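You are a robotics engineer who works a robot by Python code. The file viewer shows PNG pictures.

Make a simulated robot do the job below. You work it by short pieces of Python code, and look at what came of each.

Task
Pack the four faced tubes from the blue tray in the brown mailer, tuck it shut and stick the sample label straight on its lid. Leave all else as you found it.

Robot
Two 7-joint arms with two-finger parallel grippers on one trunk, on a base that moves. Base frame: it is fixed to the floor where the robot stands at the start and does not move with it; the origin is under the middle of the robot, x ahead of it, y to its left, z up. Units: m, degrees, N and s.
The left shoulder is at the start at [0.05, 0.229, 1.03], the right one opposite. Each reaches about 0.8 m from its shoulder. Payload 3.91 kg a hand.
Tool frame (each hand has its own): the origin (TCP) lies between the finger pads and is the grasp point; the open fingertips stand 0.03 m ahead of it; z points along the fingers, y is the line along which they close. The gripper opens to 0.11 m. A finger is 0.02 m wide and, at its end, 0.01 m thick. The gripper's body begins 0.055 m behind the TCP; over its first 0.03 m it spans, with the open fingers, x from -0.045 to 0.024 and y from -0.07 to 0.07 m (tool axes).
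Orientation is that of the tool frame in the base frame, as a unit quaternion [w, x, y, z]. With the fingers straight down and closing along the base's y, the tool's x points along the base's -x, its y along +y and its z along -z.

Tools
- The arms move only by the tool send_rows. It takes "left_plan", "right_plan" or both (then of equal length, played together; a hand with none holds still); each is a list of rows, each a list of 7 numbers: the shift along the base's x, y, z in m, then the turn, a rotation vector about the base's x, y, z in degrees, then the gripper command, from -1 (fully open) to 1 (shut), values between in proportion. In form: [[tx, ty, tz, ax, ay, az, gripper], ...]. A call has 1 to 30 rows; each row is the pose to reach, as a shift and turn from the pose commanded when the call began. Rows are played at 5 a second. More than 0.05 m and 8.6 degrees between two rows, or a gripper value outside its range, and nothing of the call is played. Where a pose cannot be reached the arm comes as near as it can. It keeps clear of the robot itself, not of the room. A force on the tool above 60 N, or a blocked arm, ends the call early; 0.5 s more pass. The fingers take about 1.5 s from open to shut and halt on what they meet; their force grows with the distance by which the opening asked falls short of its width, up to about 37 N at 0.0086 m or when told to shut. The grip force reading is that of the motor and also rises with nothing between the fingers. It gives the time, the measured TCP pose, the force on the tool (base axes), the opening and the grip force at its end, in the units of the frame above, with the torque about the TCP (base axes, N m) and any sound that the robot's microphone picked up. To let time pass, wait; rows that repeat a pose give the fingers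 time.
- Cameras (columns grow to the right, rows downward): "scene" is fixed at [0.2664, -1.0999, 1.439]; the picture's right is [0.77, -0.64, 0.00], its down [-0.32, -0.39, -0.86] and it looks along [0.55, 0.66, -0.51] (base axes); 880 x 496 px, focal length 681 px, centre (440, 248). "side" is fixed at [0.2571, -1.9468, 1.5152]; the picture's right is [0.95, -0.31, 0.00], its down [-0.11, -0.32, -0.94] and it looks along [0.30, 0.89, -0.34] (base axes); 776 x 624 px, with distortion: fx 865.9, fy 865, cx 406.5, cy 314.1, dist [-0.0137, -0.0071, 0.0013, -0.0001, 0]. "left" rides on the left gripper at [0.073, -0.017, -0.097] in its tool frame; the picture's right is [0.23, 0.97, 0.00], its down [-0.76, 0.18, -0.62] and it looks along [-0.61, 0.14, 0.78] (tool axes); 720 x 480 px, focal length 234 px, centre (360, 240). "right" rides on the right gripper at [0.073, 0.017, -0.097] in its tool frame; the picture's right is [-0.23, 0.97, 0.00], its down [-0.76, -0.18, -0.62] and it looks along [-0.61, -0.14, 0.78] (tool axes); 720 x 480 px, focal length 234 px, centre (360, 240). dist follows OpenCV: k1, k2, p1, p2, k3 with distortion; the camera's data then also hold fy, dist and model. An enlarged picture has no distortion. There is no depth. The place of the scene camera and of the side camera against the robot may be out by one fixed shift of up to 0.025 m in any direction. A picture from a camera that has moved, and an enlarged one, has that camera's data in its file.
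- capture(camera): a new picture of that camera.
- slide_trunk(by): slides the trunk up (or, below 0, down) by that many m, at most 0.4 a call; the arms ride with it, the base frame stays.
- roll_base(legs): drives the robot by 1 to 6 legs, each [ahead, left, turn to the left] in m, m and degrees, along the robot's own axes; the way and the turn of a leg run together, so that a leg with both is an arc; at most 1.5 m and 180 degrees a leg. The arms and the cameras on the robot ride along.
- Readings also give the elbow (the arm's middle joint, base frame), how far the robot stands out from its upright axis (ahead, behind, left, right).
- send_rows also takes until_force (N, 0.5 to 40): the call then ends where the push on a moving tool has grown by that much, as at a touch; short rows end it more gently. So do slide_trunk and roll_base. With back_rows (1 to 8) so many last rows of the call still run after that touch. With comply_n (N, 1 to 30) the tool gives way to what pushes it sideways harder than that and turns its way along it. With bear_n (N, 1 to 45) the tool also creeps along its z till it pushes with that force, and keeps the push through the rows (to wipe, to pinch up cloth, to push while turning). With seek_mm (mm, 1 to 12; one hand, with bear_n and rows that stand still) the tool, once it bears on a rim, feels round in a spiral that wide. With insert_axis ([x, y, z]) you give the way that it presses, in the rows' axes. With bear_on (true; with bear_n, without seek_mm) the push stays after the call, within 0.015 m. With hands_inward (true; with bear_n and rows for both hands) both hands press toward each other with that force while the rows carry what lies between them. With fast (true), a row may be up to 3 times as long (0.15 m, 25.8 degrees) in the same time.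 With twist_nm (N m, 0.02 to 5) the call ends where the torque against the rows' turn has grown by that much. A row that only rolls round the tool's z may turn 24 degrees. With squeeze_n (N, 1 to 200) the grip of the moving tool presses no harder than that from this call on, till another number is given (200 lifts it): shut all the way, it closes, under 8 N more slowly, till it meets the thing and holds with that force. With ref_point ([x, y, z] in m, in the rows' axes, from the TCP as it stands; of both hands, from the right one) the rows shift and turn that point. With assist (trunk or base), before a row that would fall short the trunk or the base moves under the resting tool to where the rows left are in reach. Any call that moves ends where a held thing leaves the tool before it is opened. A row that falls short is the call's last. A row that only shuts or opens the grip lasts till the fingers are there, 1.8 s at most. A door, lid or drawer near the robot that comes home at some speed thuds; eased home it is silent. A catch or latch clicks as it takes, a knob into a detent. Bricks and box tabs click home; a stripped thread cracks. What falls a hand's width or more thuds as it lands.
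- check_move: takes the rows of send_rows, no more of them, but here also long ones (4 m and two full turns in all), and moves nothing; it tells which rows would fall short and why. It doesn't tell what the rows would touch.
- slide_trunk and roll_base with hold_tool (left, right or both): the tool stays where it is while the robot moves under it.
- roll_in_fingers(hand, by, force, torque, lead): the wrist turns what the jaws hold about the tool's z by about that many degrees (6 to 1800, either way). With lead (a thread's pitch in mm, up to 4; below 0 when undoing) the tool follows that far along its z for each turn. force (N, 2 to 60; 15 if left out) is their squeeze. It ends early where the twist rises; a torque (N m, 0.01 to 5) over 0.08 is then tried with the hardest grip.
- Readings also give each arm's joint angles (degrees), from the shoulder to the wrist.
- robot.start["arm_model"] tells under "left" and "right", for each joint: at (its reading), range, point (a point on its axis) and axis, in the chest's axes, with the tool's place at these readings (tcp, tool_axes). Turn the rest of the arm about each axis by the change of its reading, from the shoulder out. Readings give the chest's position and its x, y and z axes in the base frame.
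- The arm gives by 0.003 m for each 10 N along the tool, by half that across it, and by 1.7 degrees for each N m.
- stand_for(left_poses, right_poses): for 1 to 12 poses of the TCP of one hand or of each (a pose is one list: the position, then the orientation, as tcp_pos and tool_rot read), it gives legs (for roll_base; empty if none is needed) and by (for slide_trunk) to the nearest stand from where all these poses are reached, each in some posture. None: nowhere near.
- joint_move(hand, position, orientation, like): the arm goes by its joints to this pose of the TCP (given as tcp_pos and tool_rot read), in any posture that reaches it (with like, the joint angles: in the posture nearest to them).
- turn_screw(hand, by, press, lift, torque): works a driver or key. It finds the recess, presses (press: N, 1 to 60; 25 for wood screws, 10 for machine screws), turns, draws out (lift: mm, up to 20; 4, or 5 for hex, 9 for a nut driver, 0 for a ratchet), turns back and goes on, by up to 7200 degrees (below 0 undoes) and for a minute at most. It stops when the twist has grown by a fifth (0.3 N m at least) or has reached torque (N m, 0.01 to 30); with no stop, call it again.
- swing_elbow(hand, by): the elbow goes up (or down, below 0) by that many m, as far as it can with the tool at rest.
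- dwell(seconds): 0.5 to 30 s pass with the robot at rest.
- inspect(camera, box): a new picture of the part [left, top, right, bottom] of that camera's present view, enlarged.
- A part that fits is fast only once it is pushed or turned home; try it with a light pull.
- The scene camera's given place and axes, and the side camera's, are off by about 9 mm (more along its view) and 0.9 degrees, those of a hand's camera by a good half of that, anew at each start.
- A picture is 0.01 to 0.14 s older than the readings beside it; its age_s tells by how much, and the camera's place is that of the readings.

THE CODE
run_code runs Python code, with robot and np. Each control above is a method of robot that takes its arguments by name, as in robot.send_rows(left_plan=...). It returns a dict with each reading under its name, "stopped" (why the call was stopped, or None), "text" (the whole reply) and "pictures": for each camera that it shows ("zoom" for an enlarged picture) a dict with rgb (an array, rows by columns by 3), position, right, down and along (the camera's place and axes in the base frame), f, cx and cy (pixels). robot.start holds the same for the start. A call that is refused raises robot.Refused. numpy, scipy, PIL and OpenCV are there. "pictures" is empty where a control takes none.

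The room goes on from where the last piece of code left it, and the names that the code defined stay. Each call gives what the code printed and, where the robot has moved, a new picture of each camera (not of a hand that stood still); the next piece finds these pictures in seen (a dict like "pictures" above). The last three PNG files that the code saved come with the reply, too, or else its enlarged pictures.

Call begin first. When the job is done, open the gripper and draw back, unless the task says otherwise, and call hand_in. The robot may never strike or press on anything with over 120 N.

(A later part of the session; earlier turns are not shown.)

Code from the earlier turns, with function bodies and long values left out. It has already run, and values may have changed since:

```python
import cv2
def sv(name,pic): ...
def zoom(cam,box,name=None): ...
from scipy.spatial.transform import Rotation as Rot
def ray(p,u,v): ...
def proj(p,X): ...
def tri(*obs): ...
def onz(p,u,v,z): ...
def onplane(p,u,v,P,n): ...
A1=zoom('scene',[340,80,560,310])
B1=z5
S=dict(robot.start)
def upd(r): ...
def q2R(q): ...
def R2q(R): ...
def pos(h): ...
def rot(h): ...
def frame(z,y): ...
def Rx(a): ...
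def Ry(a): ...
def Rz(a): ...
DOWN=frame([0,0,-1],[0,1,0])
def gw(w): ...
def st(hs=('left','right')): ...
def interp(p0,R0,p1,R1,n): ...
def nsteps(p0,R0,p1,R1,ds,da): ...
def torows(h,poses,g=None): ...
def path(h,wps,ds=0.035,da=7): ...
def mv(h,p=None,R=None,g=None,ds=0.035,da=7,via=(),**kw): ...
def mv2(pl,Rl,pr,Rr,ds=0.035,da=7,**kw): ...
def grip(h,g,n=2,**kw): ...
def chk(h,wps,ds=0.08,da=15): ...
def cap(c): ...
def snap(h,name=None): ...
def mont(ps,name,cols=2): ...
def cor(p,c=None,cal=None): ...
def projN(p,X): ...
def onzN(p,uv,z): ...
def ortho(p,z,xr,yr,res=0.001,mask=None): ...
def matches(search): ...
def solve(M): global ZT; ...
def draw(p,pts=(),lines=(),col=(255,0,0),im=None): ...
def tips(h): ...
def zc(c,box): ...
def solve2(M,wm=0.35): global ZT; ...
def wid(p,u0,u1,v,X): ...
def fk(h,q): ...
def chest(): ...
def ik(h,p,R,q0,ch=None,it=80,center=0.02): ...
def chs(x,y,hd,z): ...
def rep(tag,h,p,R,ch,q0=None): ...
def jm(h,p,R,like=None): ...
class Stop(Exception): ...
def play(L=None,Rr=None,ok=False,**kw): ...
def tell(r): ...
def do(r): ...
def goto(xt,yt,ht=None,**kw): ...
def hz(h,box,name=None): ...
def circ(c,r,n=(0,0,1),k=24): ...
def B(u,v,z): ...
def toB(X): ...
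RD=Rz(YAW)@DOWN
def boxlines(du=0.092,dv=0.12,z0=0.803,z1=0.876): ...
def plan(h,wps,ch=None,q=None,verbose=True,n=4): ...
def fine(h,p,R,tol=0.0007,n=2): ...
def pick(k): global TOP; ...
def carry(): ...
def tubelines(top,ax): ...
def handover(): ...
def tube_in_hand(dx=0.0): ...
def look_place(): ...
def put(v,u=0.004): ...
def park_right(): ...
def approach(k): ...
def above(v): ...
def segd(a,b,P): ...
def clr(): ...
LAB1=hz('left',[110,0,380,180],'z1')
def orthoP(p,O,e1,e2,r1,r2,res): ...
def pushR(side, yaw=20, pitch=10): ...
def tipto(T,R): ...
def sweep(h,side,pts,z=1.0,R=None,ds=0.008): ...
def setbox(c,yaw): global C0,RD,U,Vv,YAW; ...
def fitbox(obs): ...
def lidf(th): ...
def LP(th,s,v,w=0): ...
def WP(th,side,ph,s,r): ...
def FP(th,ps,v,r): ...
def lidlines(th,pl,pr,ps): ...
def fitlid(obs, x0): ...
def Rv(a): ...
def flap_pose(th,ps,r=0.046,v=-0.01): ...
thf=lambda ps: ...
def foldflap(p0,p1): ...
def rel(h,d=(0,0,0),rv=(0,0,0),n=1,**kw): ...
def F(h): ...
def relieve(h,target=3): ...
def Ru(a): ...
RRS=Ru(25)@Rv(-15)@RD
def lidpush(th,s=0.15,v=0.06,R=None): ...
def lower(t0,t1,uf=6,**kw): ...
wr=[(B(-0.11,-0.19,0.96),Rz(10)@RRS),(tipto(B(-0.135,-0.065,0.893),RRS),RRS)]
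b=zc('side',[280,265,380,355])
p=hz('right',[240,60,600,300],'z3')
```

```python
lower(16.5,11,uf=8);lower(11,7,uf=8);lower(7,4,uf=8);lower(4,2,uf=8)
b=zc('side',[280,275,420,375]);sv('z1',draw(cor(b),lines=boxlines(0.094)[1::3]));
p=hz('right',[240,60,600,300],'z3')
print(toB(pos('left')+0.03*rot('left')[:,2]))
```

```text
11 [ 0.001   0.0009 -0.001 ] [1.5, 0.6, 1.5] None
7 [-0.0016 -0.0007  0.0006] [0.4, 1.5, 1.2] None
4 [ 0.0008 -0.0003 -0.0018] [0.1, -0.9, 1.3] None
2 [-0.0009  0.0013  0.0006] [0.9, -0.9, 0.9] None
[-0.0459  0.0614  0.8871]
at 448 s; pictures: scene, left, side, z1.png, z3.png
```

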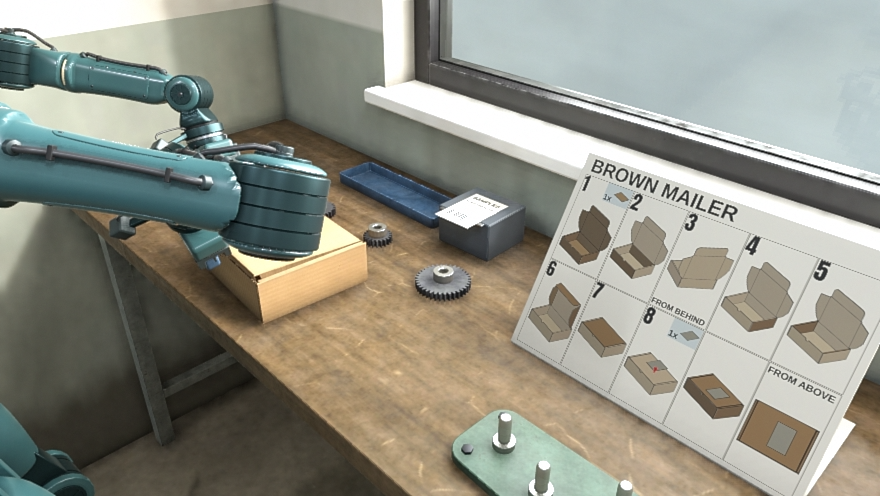

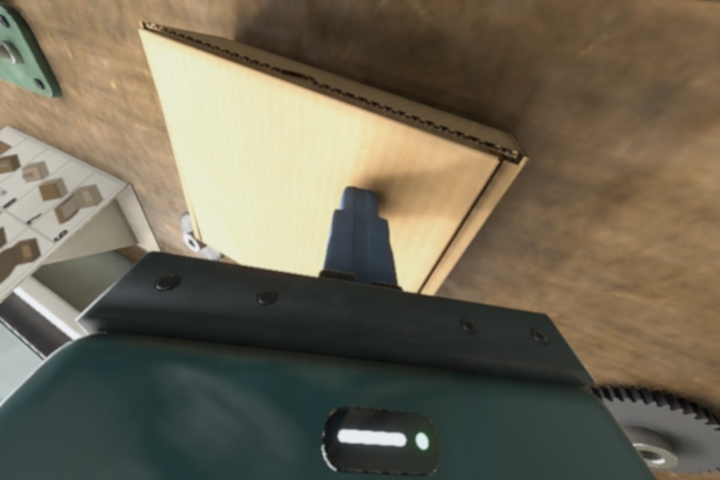

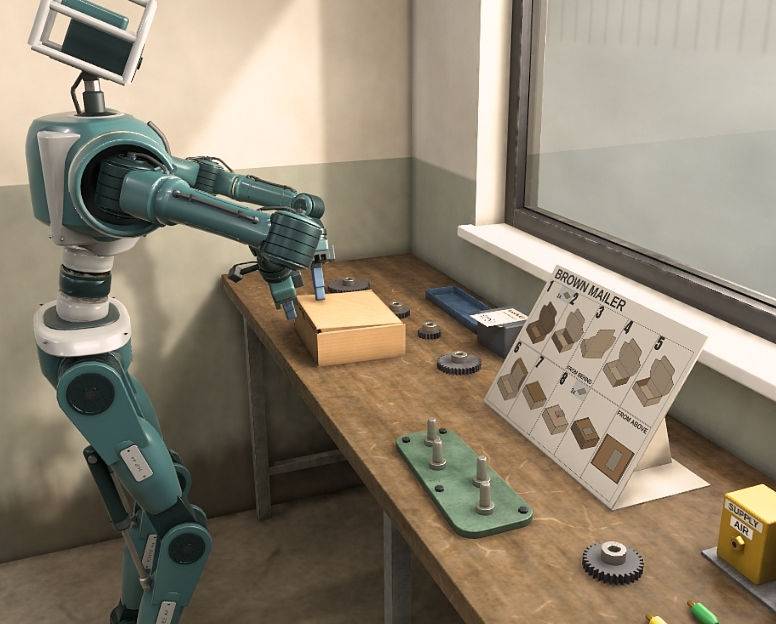

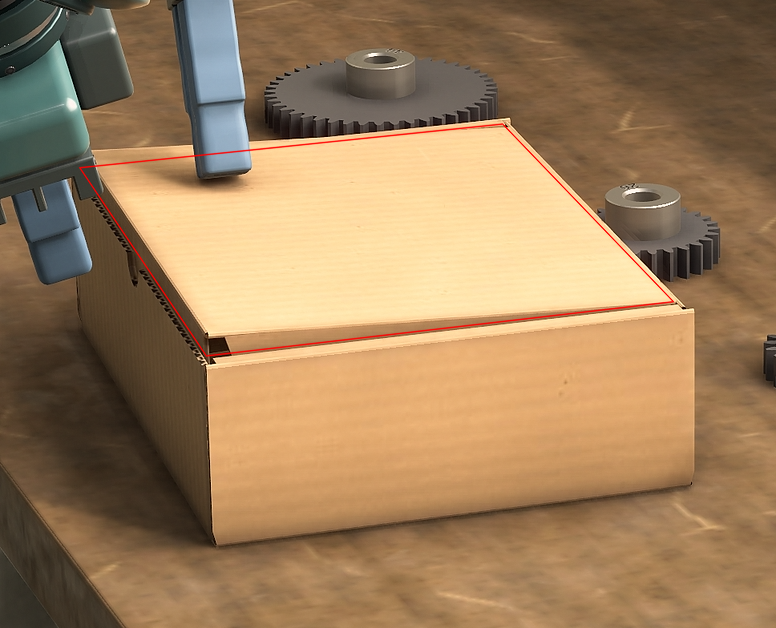

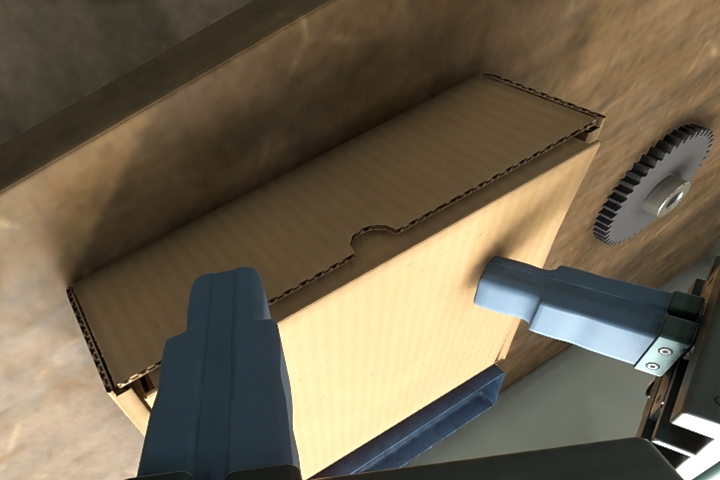

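```python
for k in range(9):
    r=rel('left',(0,0,-0.0015),n=2,until_force=8)
    print(k,toB(pos('left')+0.03*rot('left')[:,2]),S['left_force'],r['stopped'])
    if r['stopped'] or F('left')[2]>10: break
b=zc('side',[280,275,420,375]);sv('z1',b);
p=hz('right',[240,60,600,300],'z3')
```

```text
0 [-0.0444  0.0613  0.8852] [-0.2, -0.7, 1.4] None
1 [-0.0441  0.061   0.8854] [0.2, -0.9, 0.6] None
2 [-0.0447  0.061   0.8826] [-0.5, -0.4, 0.9] None
3 [-0.0458  0.0601  0.8824] [-0.3, -0.2, 0.4] None
4 [-0.0446  0.0604  0.8814] [0.3, -0.9, 0.7] None
5 [-0.0455  0.0604  0.8792] [-0.2, 0.0, 2.0] None
6 [-0.0445  0.0601  0.8765] [0.7, -0.7, 0.1] None
7 [-0.0445  0.0601  0.8763] [0.0, -0.2, 1.7] None
8 [-0.0449  0.061   0.8759] [0.0, 0.9, 4.7] None
at 454 s; pictures: scene, left, side, z1.png, z3.png
```

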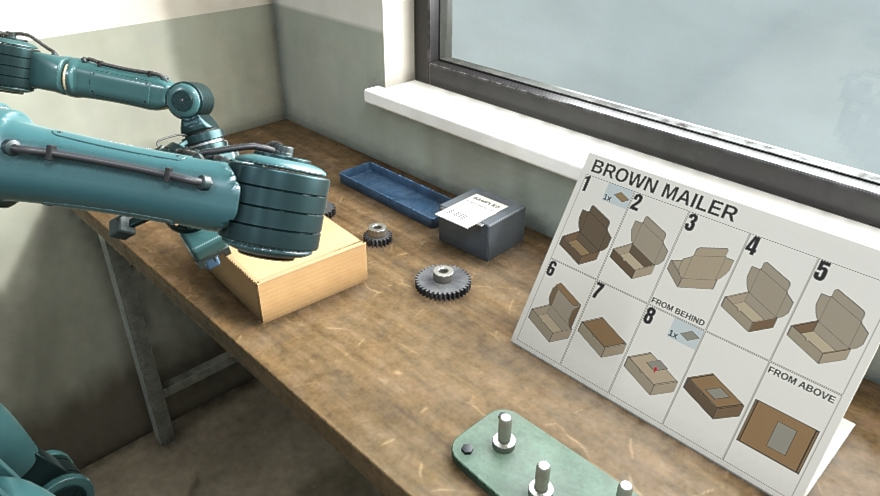

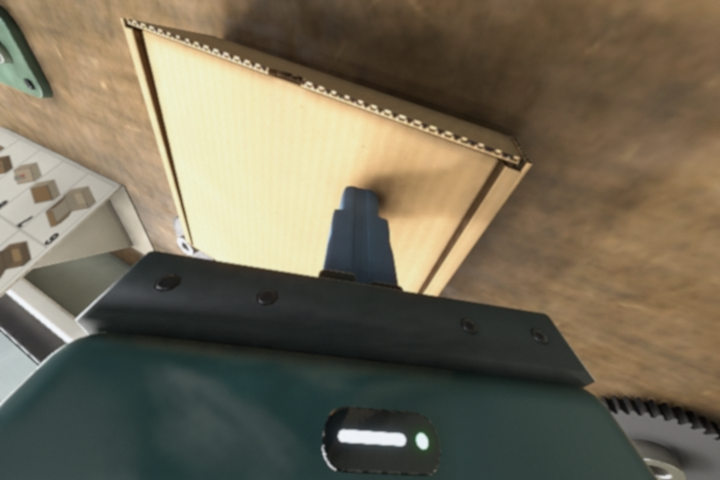

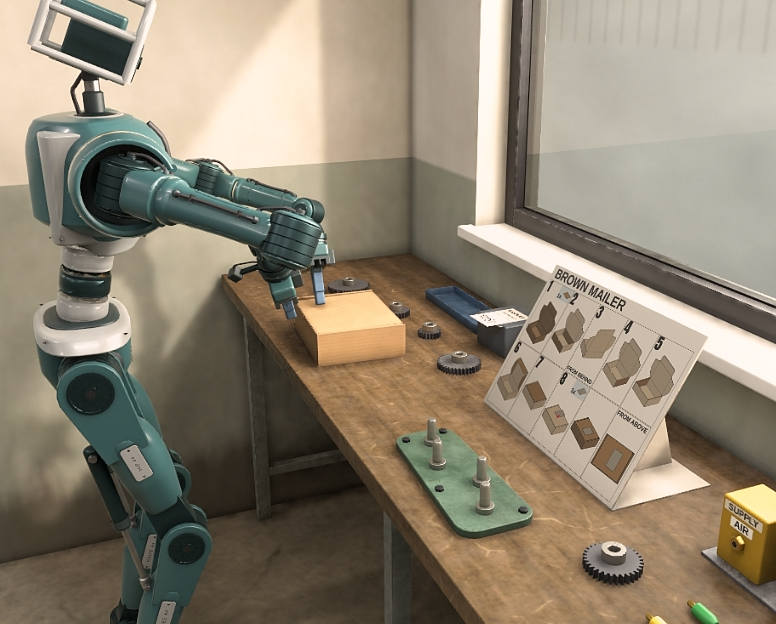

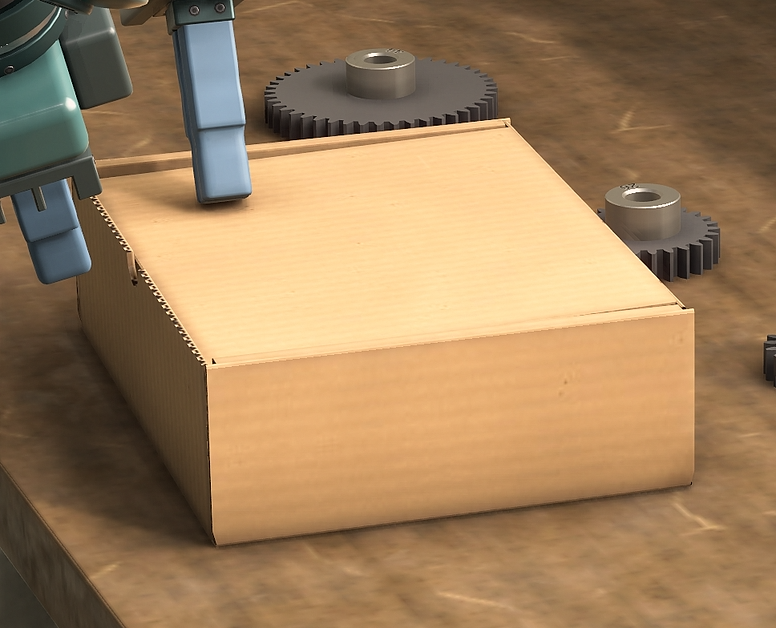

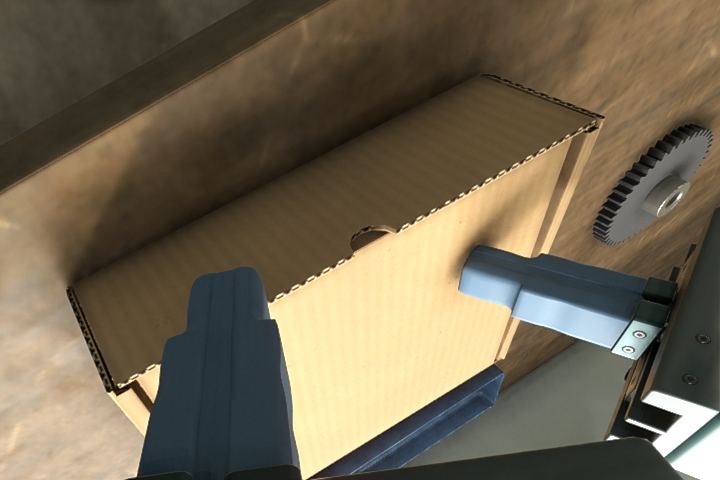

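```python
rel('left',(0,0,0.015),n=10)
b=zc('side',[280,275,420,375]);sv('z2',b)
rel('left',(0,0,0.05),n=8)
do(robot.dwell(seconds=3))
b=zc('side',[280,275,420,375]);sv('z1',b);
p=hz('right',[240,60,600,300],'z3')
```

```text
at 461 s; pictures: scene, left, side, z2.png, z1.png, z3.png
```

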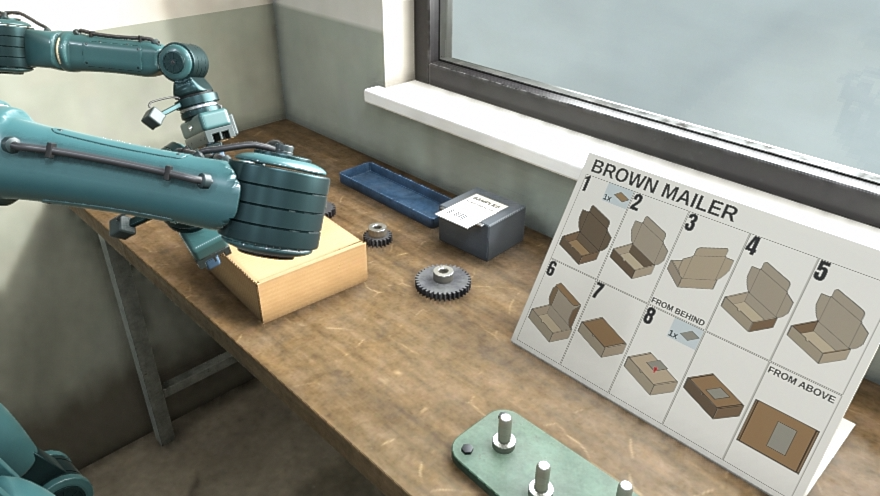

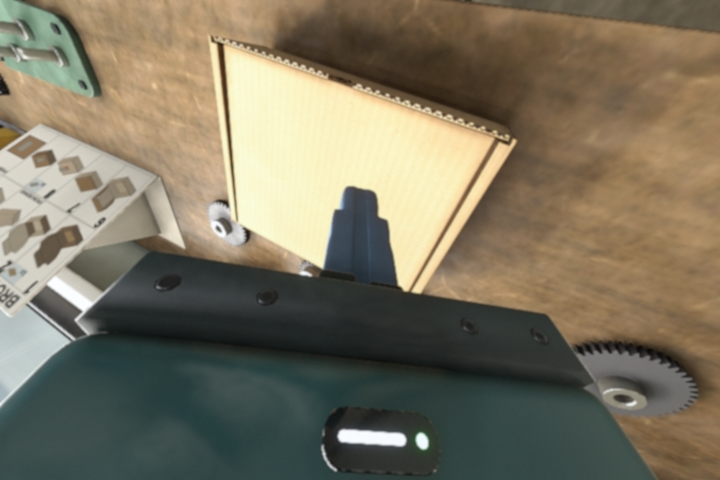

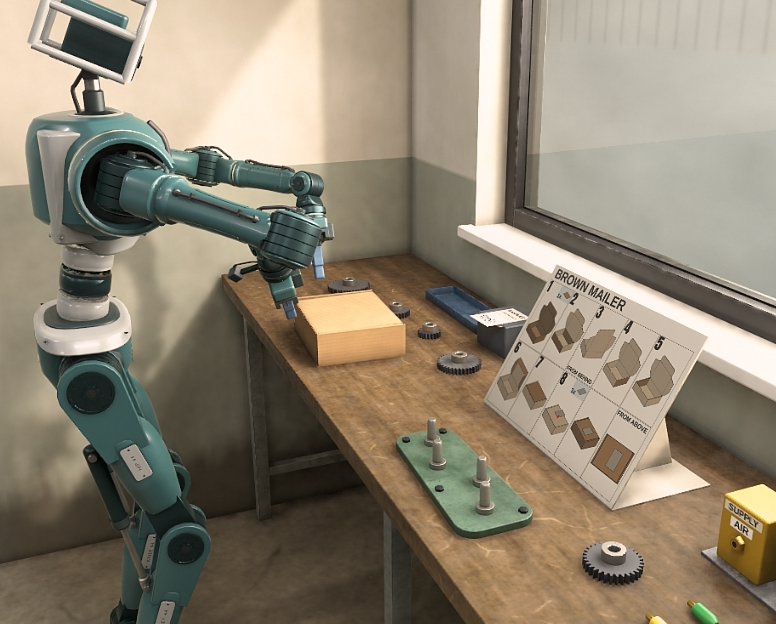

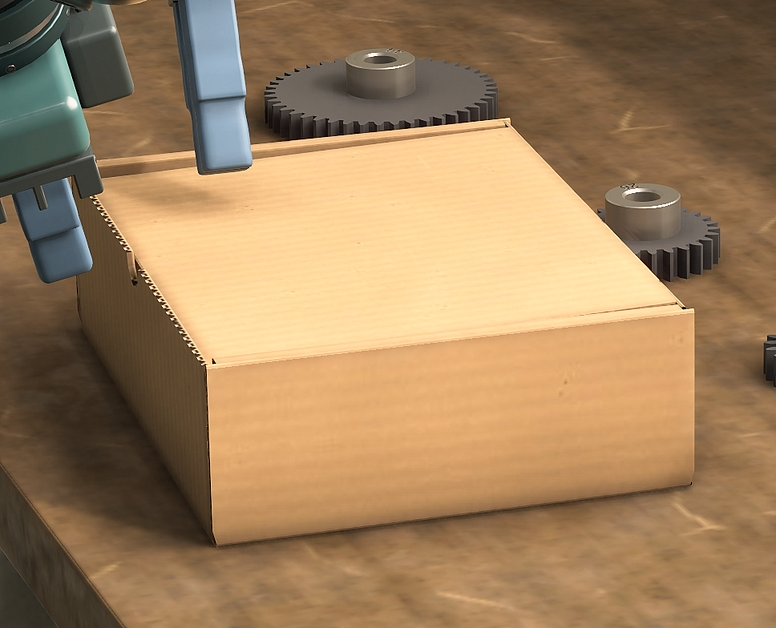

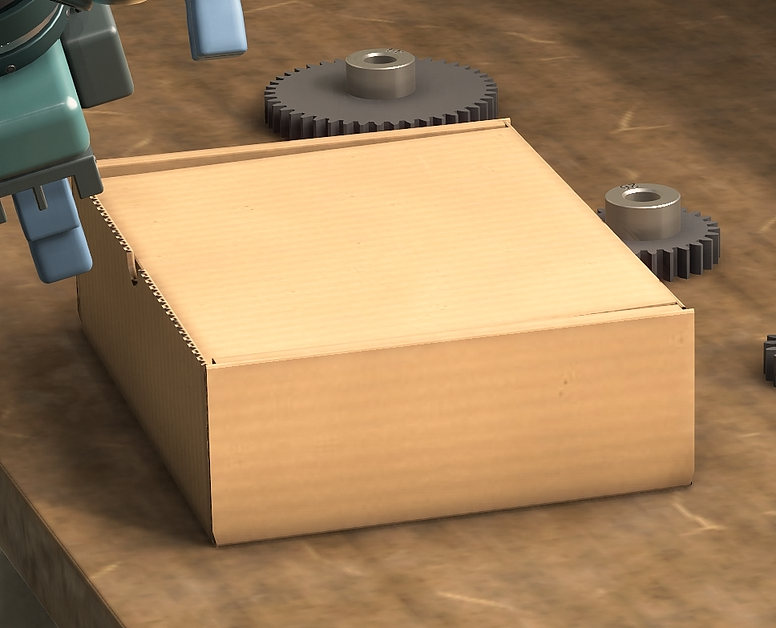

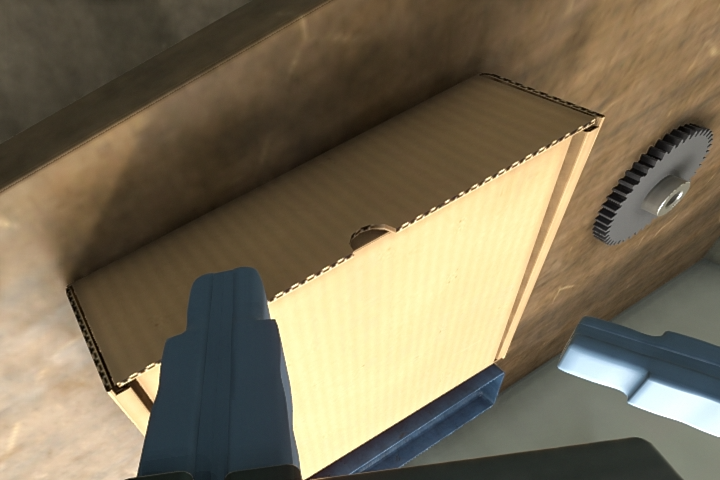

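```python
mv('left',B(-0.05,0.22,1.05),Ru(-15)@RD,ds=0.03)
CZ=zc('scene',[730,390,830,480]);sv('z1',CZ)
CS=zc('scene',[615,345,755,430]);sv('z2',CS)
```

```text
at 463 s; pictures: scene, left, side, z1.png, z2.png
```

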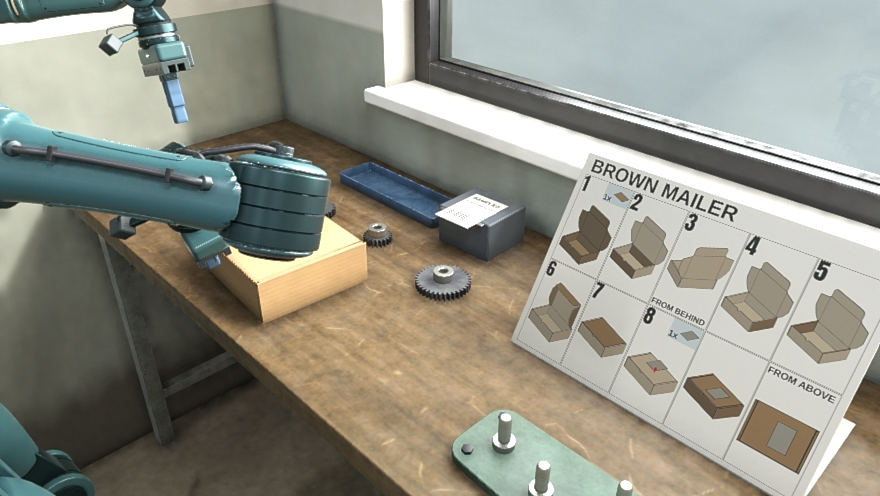

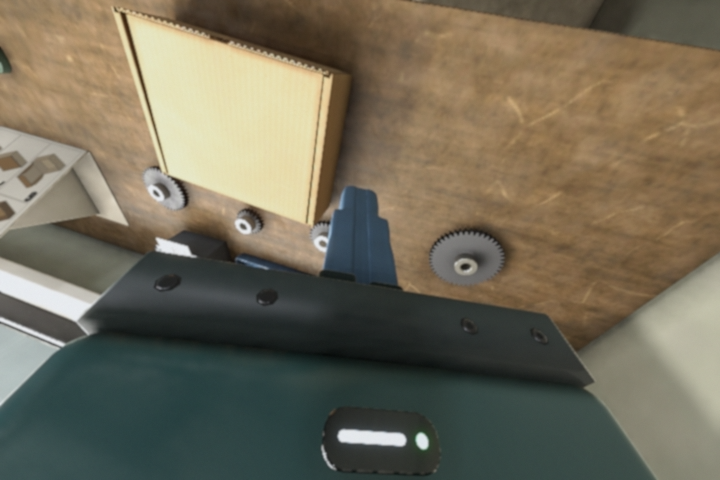

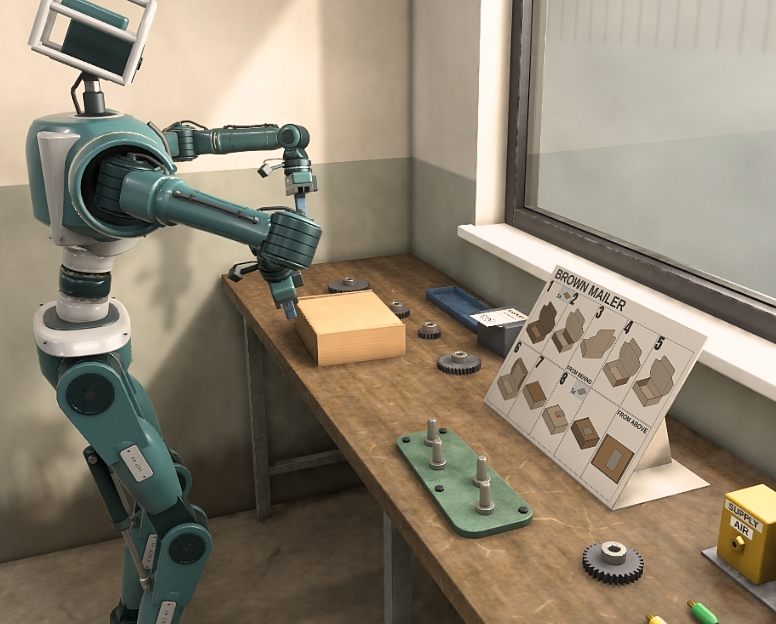

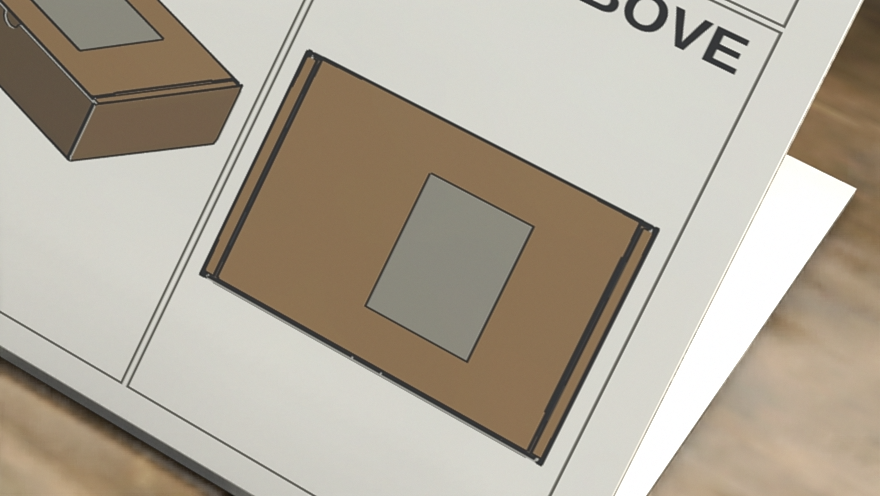

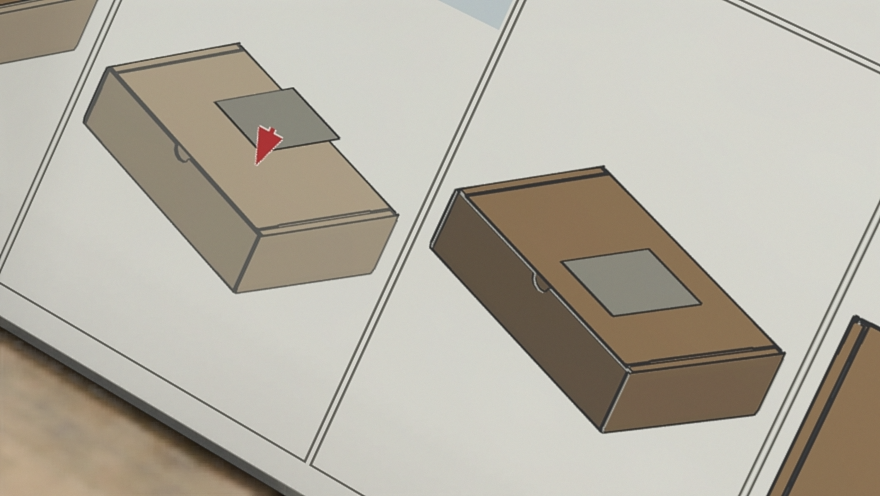

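```python
Hm=cv2.getPerspectiveTransform(np.float32([(308,50),(659,229),(541,464),(200,274)]),np.float32([(0.0975,0.13),(0.0975,-0.13),(-0.0975,-0.13),(-0.0975,0.13)]))
q=cv2.perspectiveTransform(np.float32([[(430,173),(534,227),(467,361),(365,306)]]),Hm)[0];print(q,q.mean(0))
Hm=cv2.getPerspectiveTransform(np.float32([(604,166),(785,353),(628,371),(457,189)]),np.float32([(0.0975,0.13),(0.0975,-0.13),(-0.0975,-0.13),(-0.0975,0.13)]))
q=cv2.perspectiveTransform(np.float32([[(649,249),(702,303),(614,316),(561,262)]]),Hm)[0];print(q,q.mean(0))
mv('right',B(-0.04,-0.04,1.04),RD,via=[(B(-0.14,-0.10,0.98),RRS)],g=-1)
do(robot.dwell(seconds=0.5))
BC=hz('right',[170,20,560,280],'z1')
goto(0.29,-0.17,hold_tool='both')
mv('right',[0.90,-0.27,0.98],Rz(10)@Ry(-25)@DOWN,via=[([0.80,-0.24,1.04],Rz(10)@Ry(-20)@DOWN)])
do(robot.dwell(seconds=0.5))
LAB2=hz('right',[220,30,520,230],'z2')
st()
```

```text
[[ 0.0564  0.0184]
 [ 0.0564 -0.0585]
 [-0.0565 -0.0582]
 [-0.057   0.0182]] [-0.0002 -0.02  ]
[[ 0.0583  0.0186]
 [ 0.0594 -0.0567]
 [-0.0539 -0.0591]
 [-0.0561  0.0176]] [ 0.0019 -0.0199]
left p [0.6442 0.1021 1.0502] z [ 0.005 -0.262 -0.965] y [-0.009  0.965 -0.262] F [-0.5, 0.5, -0.2] T [0.02, 0.0, 0.03] w 0.0001 gf 28.7 
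   q [77.3, 68.1, -77.0, 119.9, 96.8, -82.3, 45.9] el [0.4163, 0.3519, 1.2164]
right p [ 0.9017 -0.2702  0.9797] z [ 0.421  0.074 -0.904] y [-0.174  0.985 -0.   ] F [-0.1, -0.3, 0.5] T [-0.01, 0.0, -0.02] w 0.1099 gf 0.1 
   q [88.7, 31.0, -104.8, 82.1, 69.8, -58.5, 55.0] el [0.6443, -0.5116, 1.2312]
t 470.9 stopped None base [0.2875, -0.1736, 5.4] chest [0.2862, -0.1737, 1.2426]
at 471 s; pictures: scene, right, side, z1.png, z2.png
```

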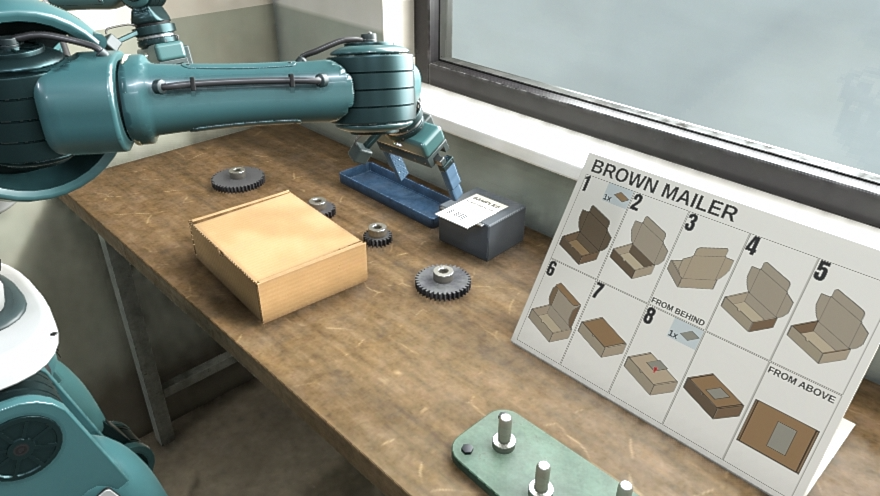

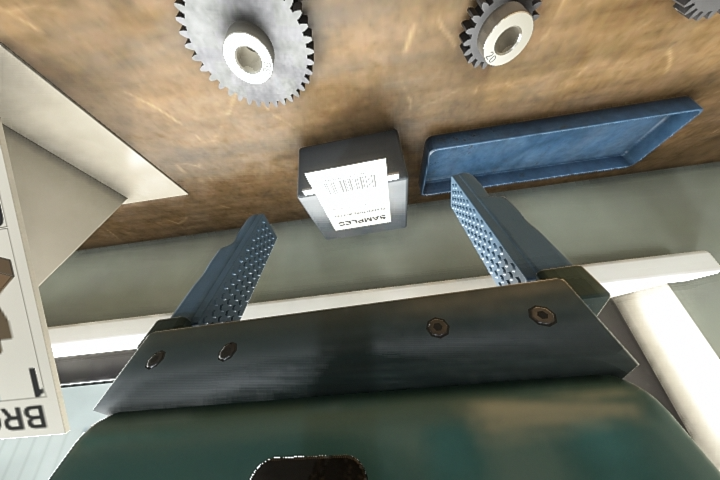

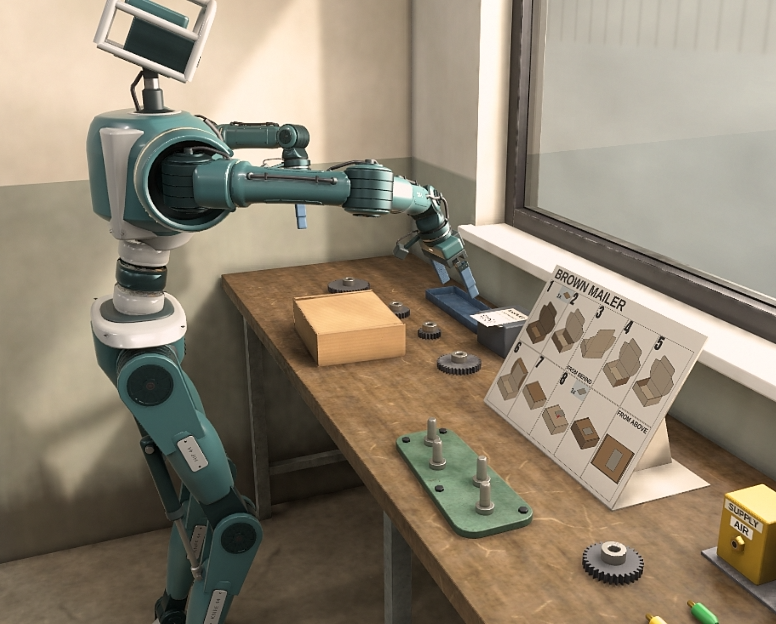

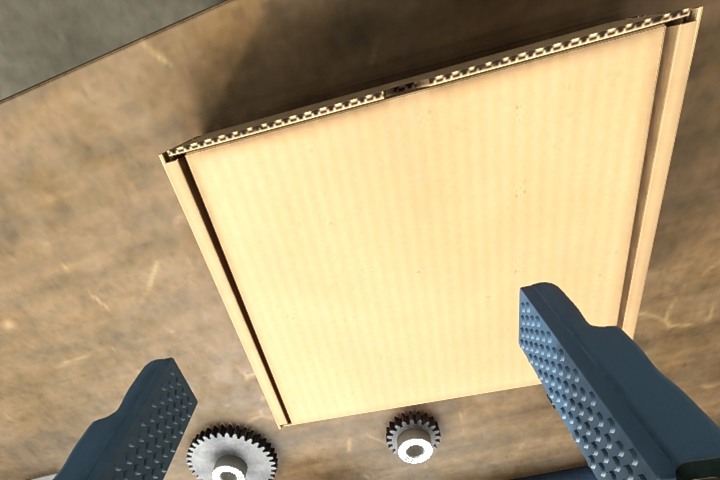

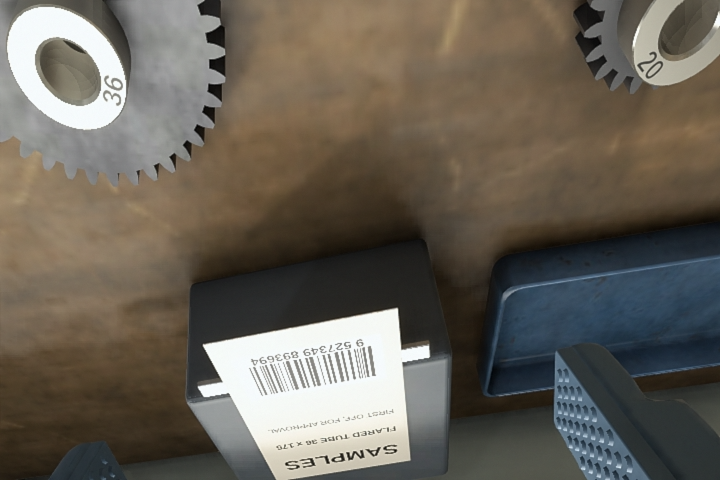

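```python
LC={}
for k,ob in {'FL':((301,8),(397,308),(408,286),(367,414)),'FR':((101,91),(204,345),(476,320),(436,456)),'BL':((501,369),(410,460),(497,245),(535,387)),'BR':((353,398),(275,479),(566,275)),'barL':((393,101),(429,342)),'barR':((150,186),(197,386))}.items():
    X,e=tri(*[(cor(p),*uv) for p,uv in zip((LAB1,LAB2,A1,B1),ob)]);LC[k]=X;print(k,X,round(e,4))
Lc=(LC['FL']+LC['FR']+LC['BL']+LC['BR'])/4
d=(LC['BL']+LC['BR']-LC['FL']-LC['FR'])/2;w=(LC['FL']+LC['BL']-LC['FR']-LC['BR'])/2
print(Lc,np.linalg.norm(d),np.linalg.norm(w),np.degrees(np.arctan2(d[1],d[0])),np.degrees(np.arctan2(-w[0],w[1])))
ed=d/np.linalg.norm(d);print('overhang',(LC['barL']-LC['FL'])@ed,(LC['barR']-LC['FR'])@ed)
R2=dict(seen['right']);R2['h']='right'
print('gear2 hub',onz(cor(R2),249,58,0.827),'edge',onz(cor(R2),313,55,0.812),onz(cor(R2),270,106,0.812),'small',onz(cor(R2),508,38,0.827))
print('box',[toB(onz(cor(BC),*uv,0.8755)) for uv in [(159,155),(703,8),(279,429),(637,338)]])
```

```text
FL [ 0.9522 -0.2361  0.8762] 0.0011
FR [ 0.9625 -0.3114  0.8752] 0.0012
BL [ 1.0646 -0.2212  0.8755] 0.0012
BR [ 1.0756 -0.2973  0.8738] 0.0009
barL [ 0.9741 -0.2214  0.8746] 0.0003
barR [ 0.9874 -0.3194  0.8753] 0.0001
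[ 1.0137 -0.2665  0.8752] 0.1136626181941796 0.07642402857805132 7.306382797402064 8.002289651287233
overhang 0.023567610074723442 0.023667414046872417
gear2 hub [ 0.8901 -0.3356  0.827 ] edge [ 0.8984 -0.2897  0.812 ] [ 0.9371 -0.3387  0.812 ] small [ 0.8907 -0.1403  0.827 ]
box [array([-0.0952, -0.1277,  0.8755]), array([-0.0945,  0.1322,  0.8755]), array([ 0.101 , -0.1279,  0.8755]), array([0.0734, 0.1341, 0.8755])]
at 471 s; pictures: none, as the robot has not moved
```

```python
LYAW=7.55;ed=Rz(LYAW)@[1,0,0];el=Rz(LYAW)@[0,1,0]
RG=Rz(20)@Ry(1.0)@frame([1,0,0],[0,0,-1])
Gt=(LC['FL']+LC['FR'])/2+0.0175*ed+0.021*el;Gt[2]=0.8755
PG=tipto(Gt,RG);print(PG,RG)
wr=[([0.89,-0.29,1.03],Rz(20)@Rot.from_matrix(Rx(0)).as_matrix()@Ry(-45)@Rz(45)@DOWN),(PG-0.03*RG[:,2]+[0,0,0.11],RG),(PG-0.03*RG[:,2]+[0,0,0.05],RG)]
plan('right',wr+[(PG-0.03*RG[:,2],RG),(PG,RG)])
mv('right',*wr[1],via=wr[:1],g=gw(0.018),ds=0.025)
do(robot.slide_trunk(by=-0.05))
fine('right',*wr[2])
st()
b=zc('side',[370,260,530,400]);sv('z1',b)
```

```text
[ 0.9438 -0.2609  0.876 ] [[ 0.342  -0.0164  0.9395]
 [-0.9397 -0.006   0.342 ]
 [ 0.     -0.9998 -0.0175]]
right [ 0.89 -0.29  1.03] err 0.0000 m 42 [  91.   45. -105.  101.   47.  -46.   17.] el [ 0.607 -0.581  1.241] wr [ 0.764 -0.336  1.164]
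right [ 0.916 -0.271  0.987] err 0.0000 m 48 [ 63.  41. -99.  90. -47. -47.  35.] el [ 0.594 -0.562  1.128] wr [ 0.737 -0.336  0.99 ]
right [ 0.916 -0.271  0.927] err 0.0000 m 52 [ 54.  36. -95.  79. -59. -46.  43.] el [ 0.584 -0.542  1.087] wr [ 0.737 -0.336  0.93 ]
right [ 0.916 -0.271  0.877] err 0.0000 m 54 [ 48.  31. -93.  68. -69. -45.  51.] el [ 0.575 -0.517  1.057] wr [ 0.737 -0.336  0.88 ]
right [ 0.944 -0.261  0.876] err 0.0000 m 49 [ 49.  26. -90.  59. -73. -41.  55.] el [ 0.583 -0.492  1.052] wr [ 0.765 -0.326  0.879]
left p [0.642  0.1004 1.0012] z [ 0.005 -0.262 -0.965] y [-0.009  0.965 -0.262] F [-1.0, 0.3, 0.7] T [-0.02, -0.02, 0.0] w 0.0001 gf 29.6 
   q [77.2, 68.1, -77.0, 119.9, 96.8, -82.3, 45.9] el [0.4189, 0.3509, 1.1673]
right p [ 0.9176 -0.2716  0.9256] z [ 0.94   0.341 -0.013] y [-0.014 -0.    -1.   ] F [0.2, -0.5, -0.8] T [0.01, -0.02, -0.03] w 0.018 gf 0.0 
   q [71.8, 37.1, -114.2, 87.5, -45.8, -53.4, 44.8] el [0.6145, -0.5446, 1.1036]
t 477.1 stopped None base [0.2875, -0.1736, 5.4] chest [0.2865, -0.173, 1.1934]
at 477 s; pictures: scene, right, left, side, z1.png
```

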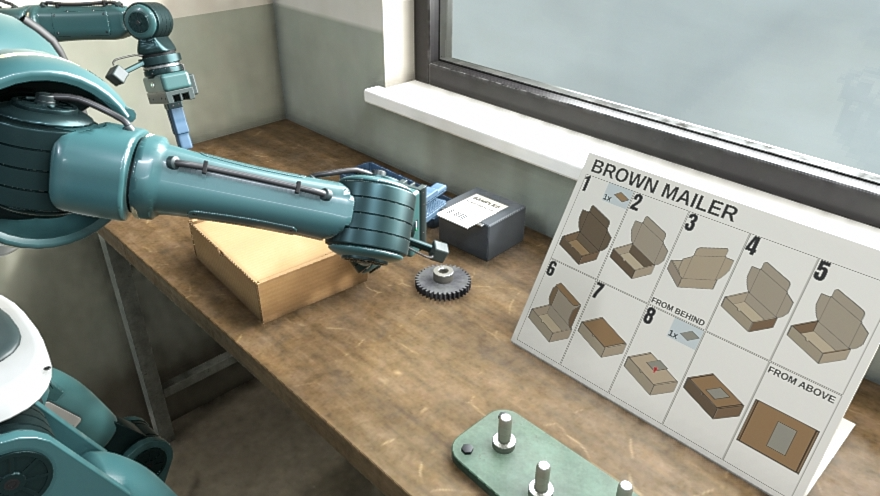

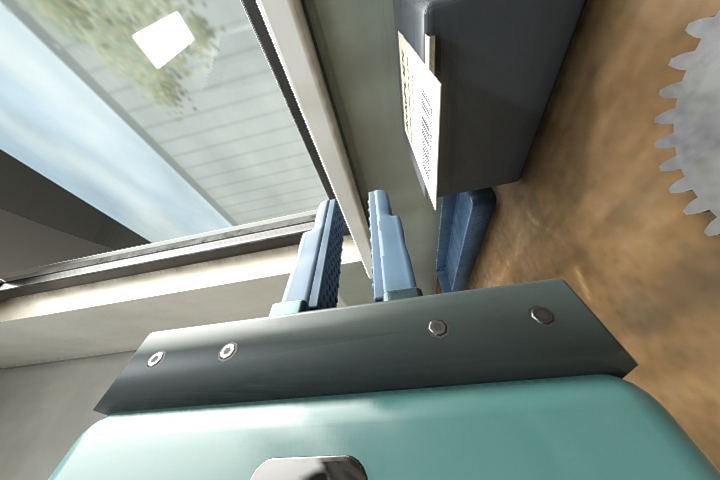

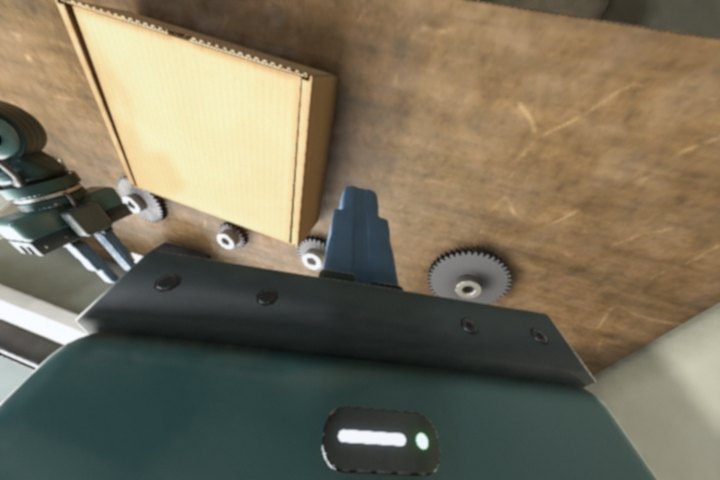

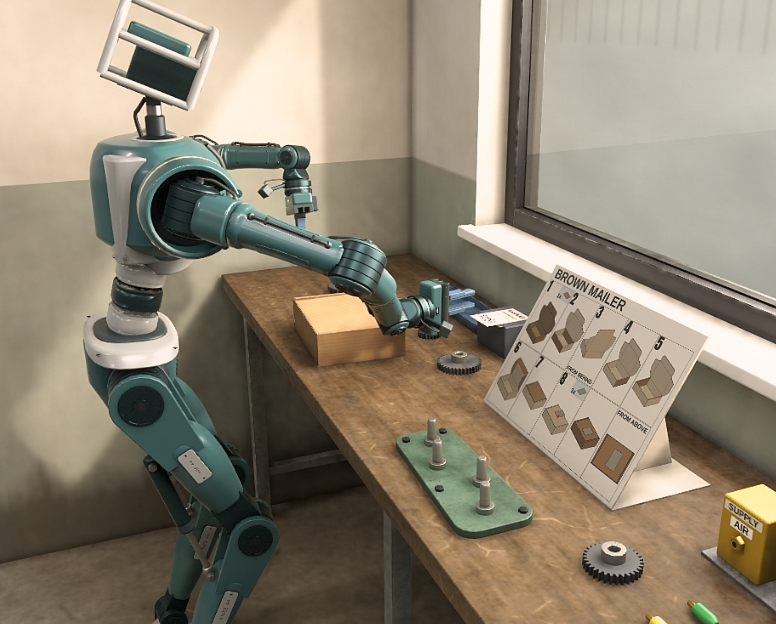

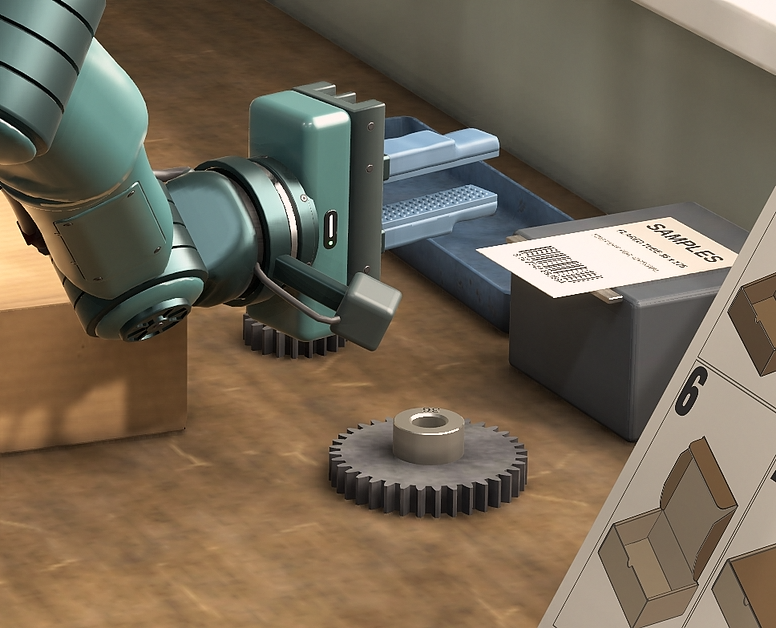

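```python
RG=Rz(20)@Ry(2.0)@frame([1,0,0],[0,0,-1]);PG=tipto(Gt,RG)
r=mv('right',PG-0.028*RG[:,2]+[0,0,0.004],RG,ds=0.006,until_force=3)
print(r['stopped'],S['right_force'])
st(['right'])
b=zc('side',[390,290,510,390]);sv('z1',b)
p=hz('right',[240,20,510,240]);sv('z2',draw(cor(p),lines=[(LC['FL'],LC['FR']),(LC['FL'],LC['BL']),(LC['FR'],LC['BR'])],pts=tips('right')))
l=hz('left',[0,120,240,300],'z3')
```

```text
None [0.1, 0.5, 0.2]
right p [ 0.9154 -0.2711  0.8812] z [ 0.937  0.348 -0.037] y [-0.034 -0.016 -0.999] F [0.1, 0.5, 0.2] T [-0.01, -0.02, 0.01] w 0.018 gf 0.1 
   q [67.6, 33.7, -115.6, 80.4, -49.8, -53.2, 49.8] el [0.615, -0.5292, 1.0847]
t 479.3 stopped None base [0.2875, -0.1736, 5.4] chest [0.2865, -0.173, 1.1938]
at 479 s; pictures: scene, right, side, z1.png, z2.png, z3.png
```

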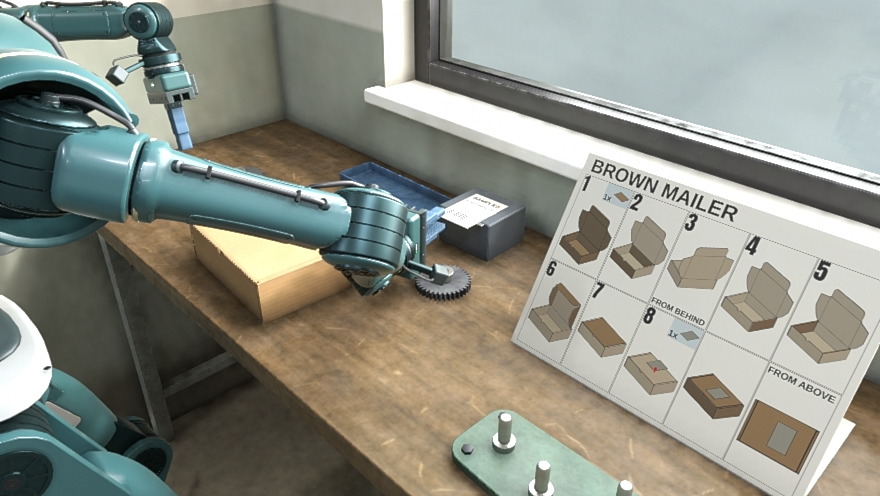

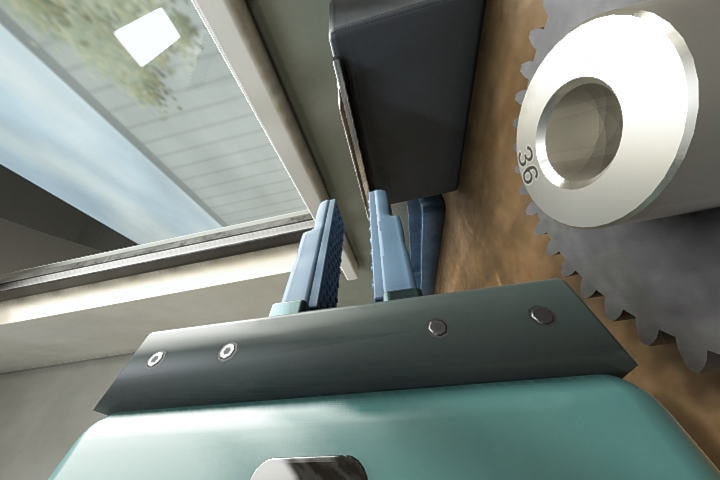

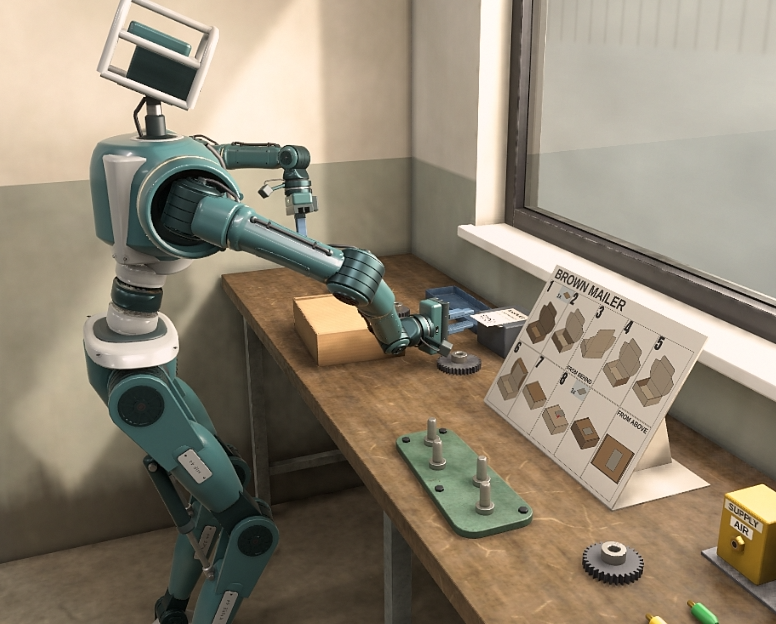

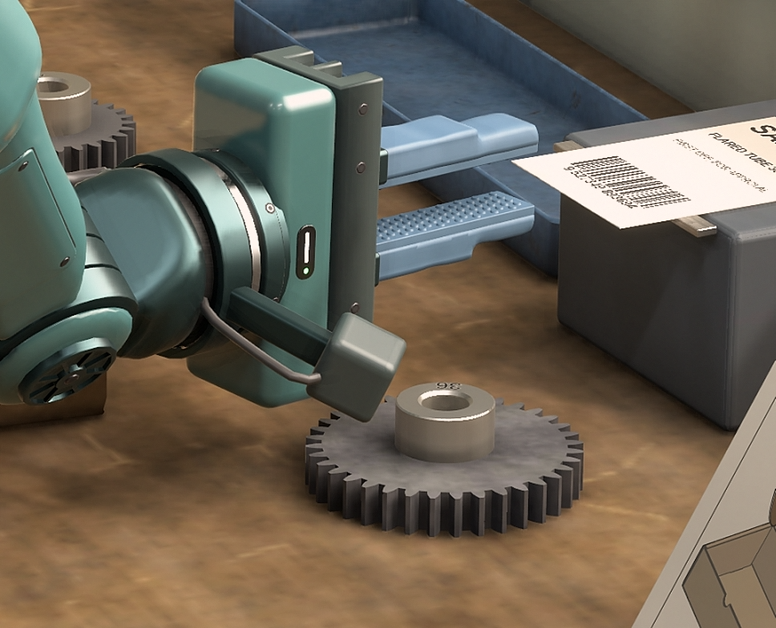

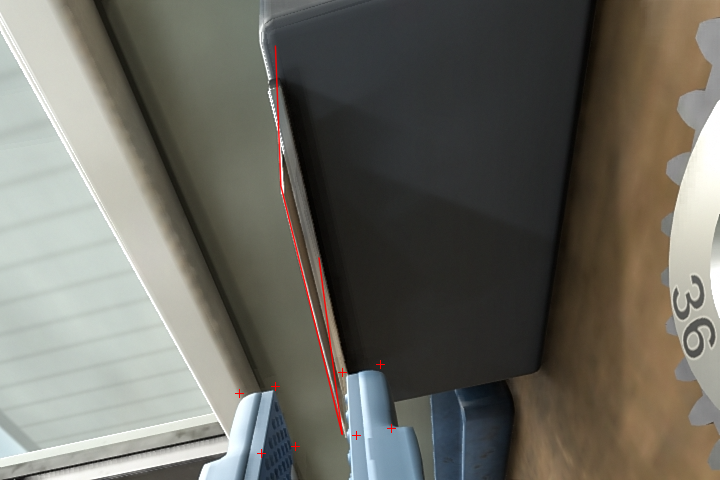

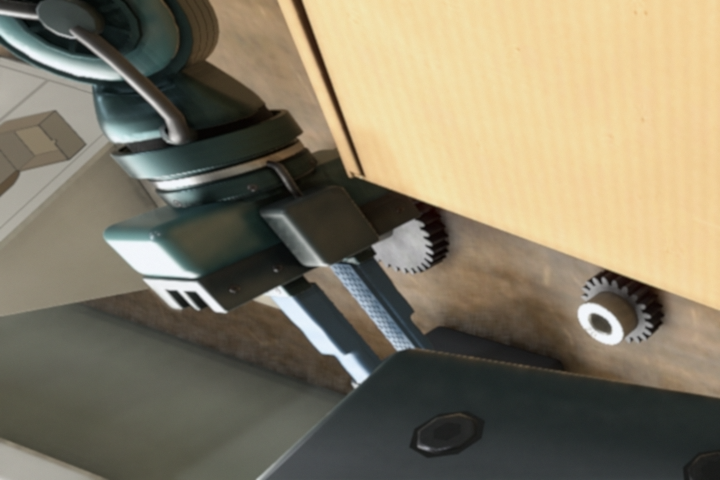

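```python
r=mv('right',PG-0.026*RG[:,2]+[0,0,0.0015],RG,ds=0.003,until_force=3);print(r['stopped'],pos('right'))
r=mv('right',PG+[0,0,0.001],RG,ds=0.003,until_force=3);print(r['stopped'],pos('right')-PG,S['right_force'])
b=zc('side',[410,295,510,385]);sv('z1',b)
p=hz('right',[270,90,450,250]);sv('z2',draw(cor(p),lines=[(LC['FL'],LC['FR'])],pts=tips('right')))
```

```text
None [ 0.9214 -0.2698  0.8803]
None [-0.0014  0.0012  0.0015] [-0.1, 0.3, 0.3]
at 482 s; pictures: scene, right, side, z1.png, z2.png
```

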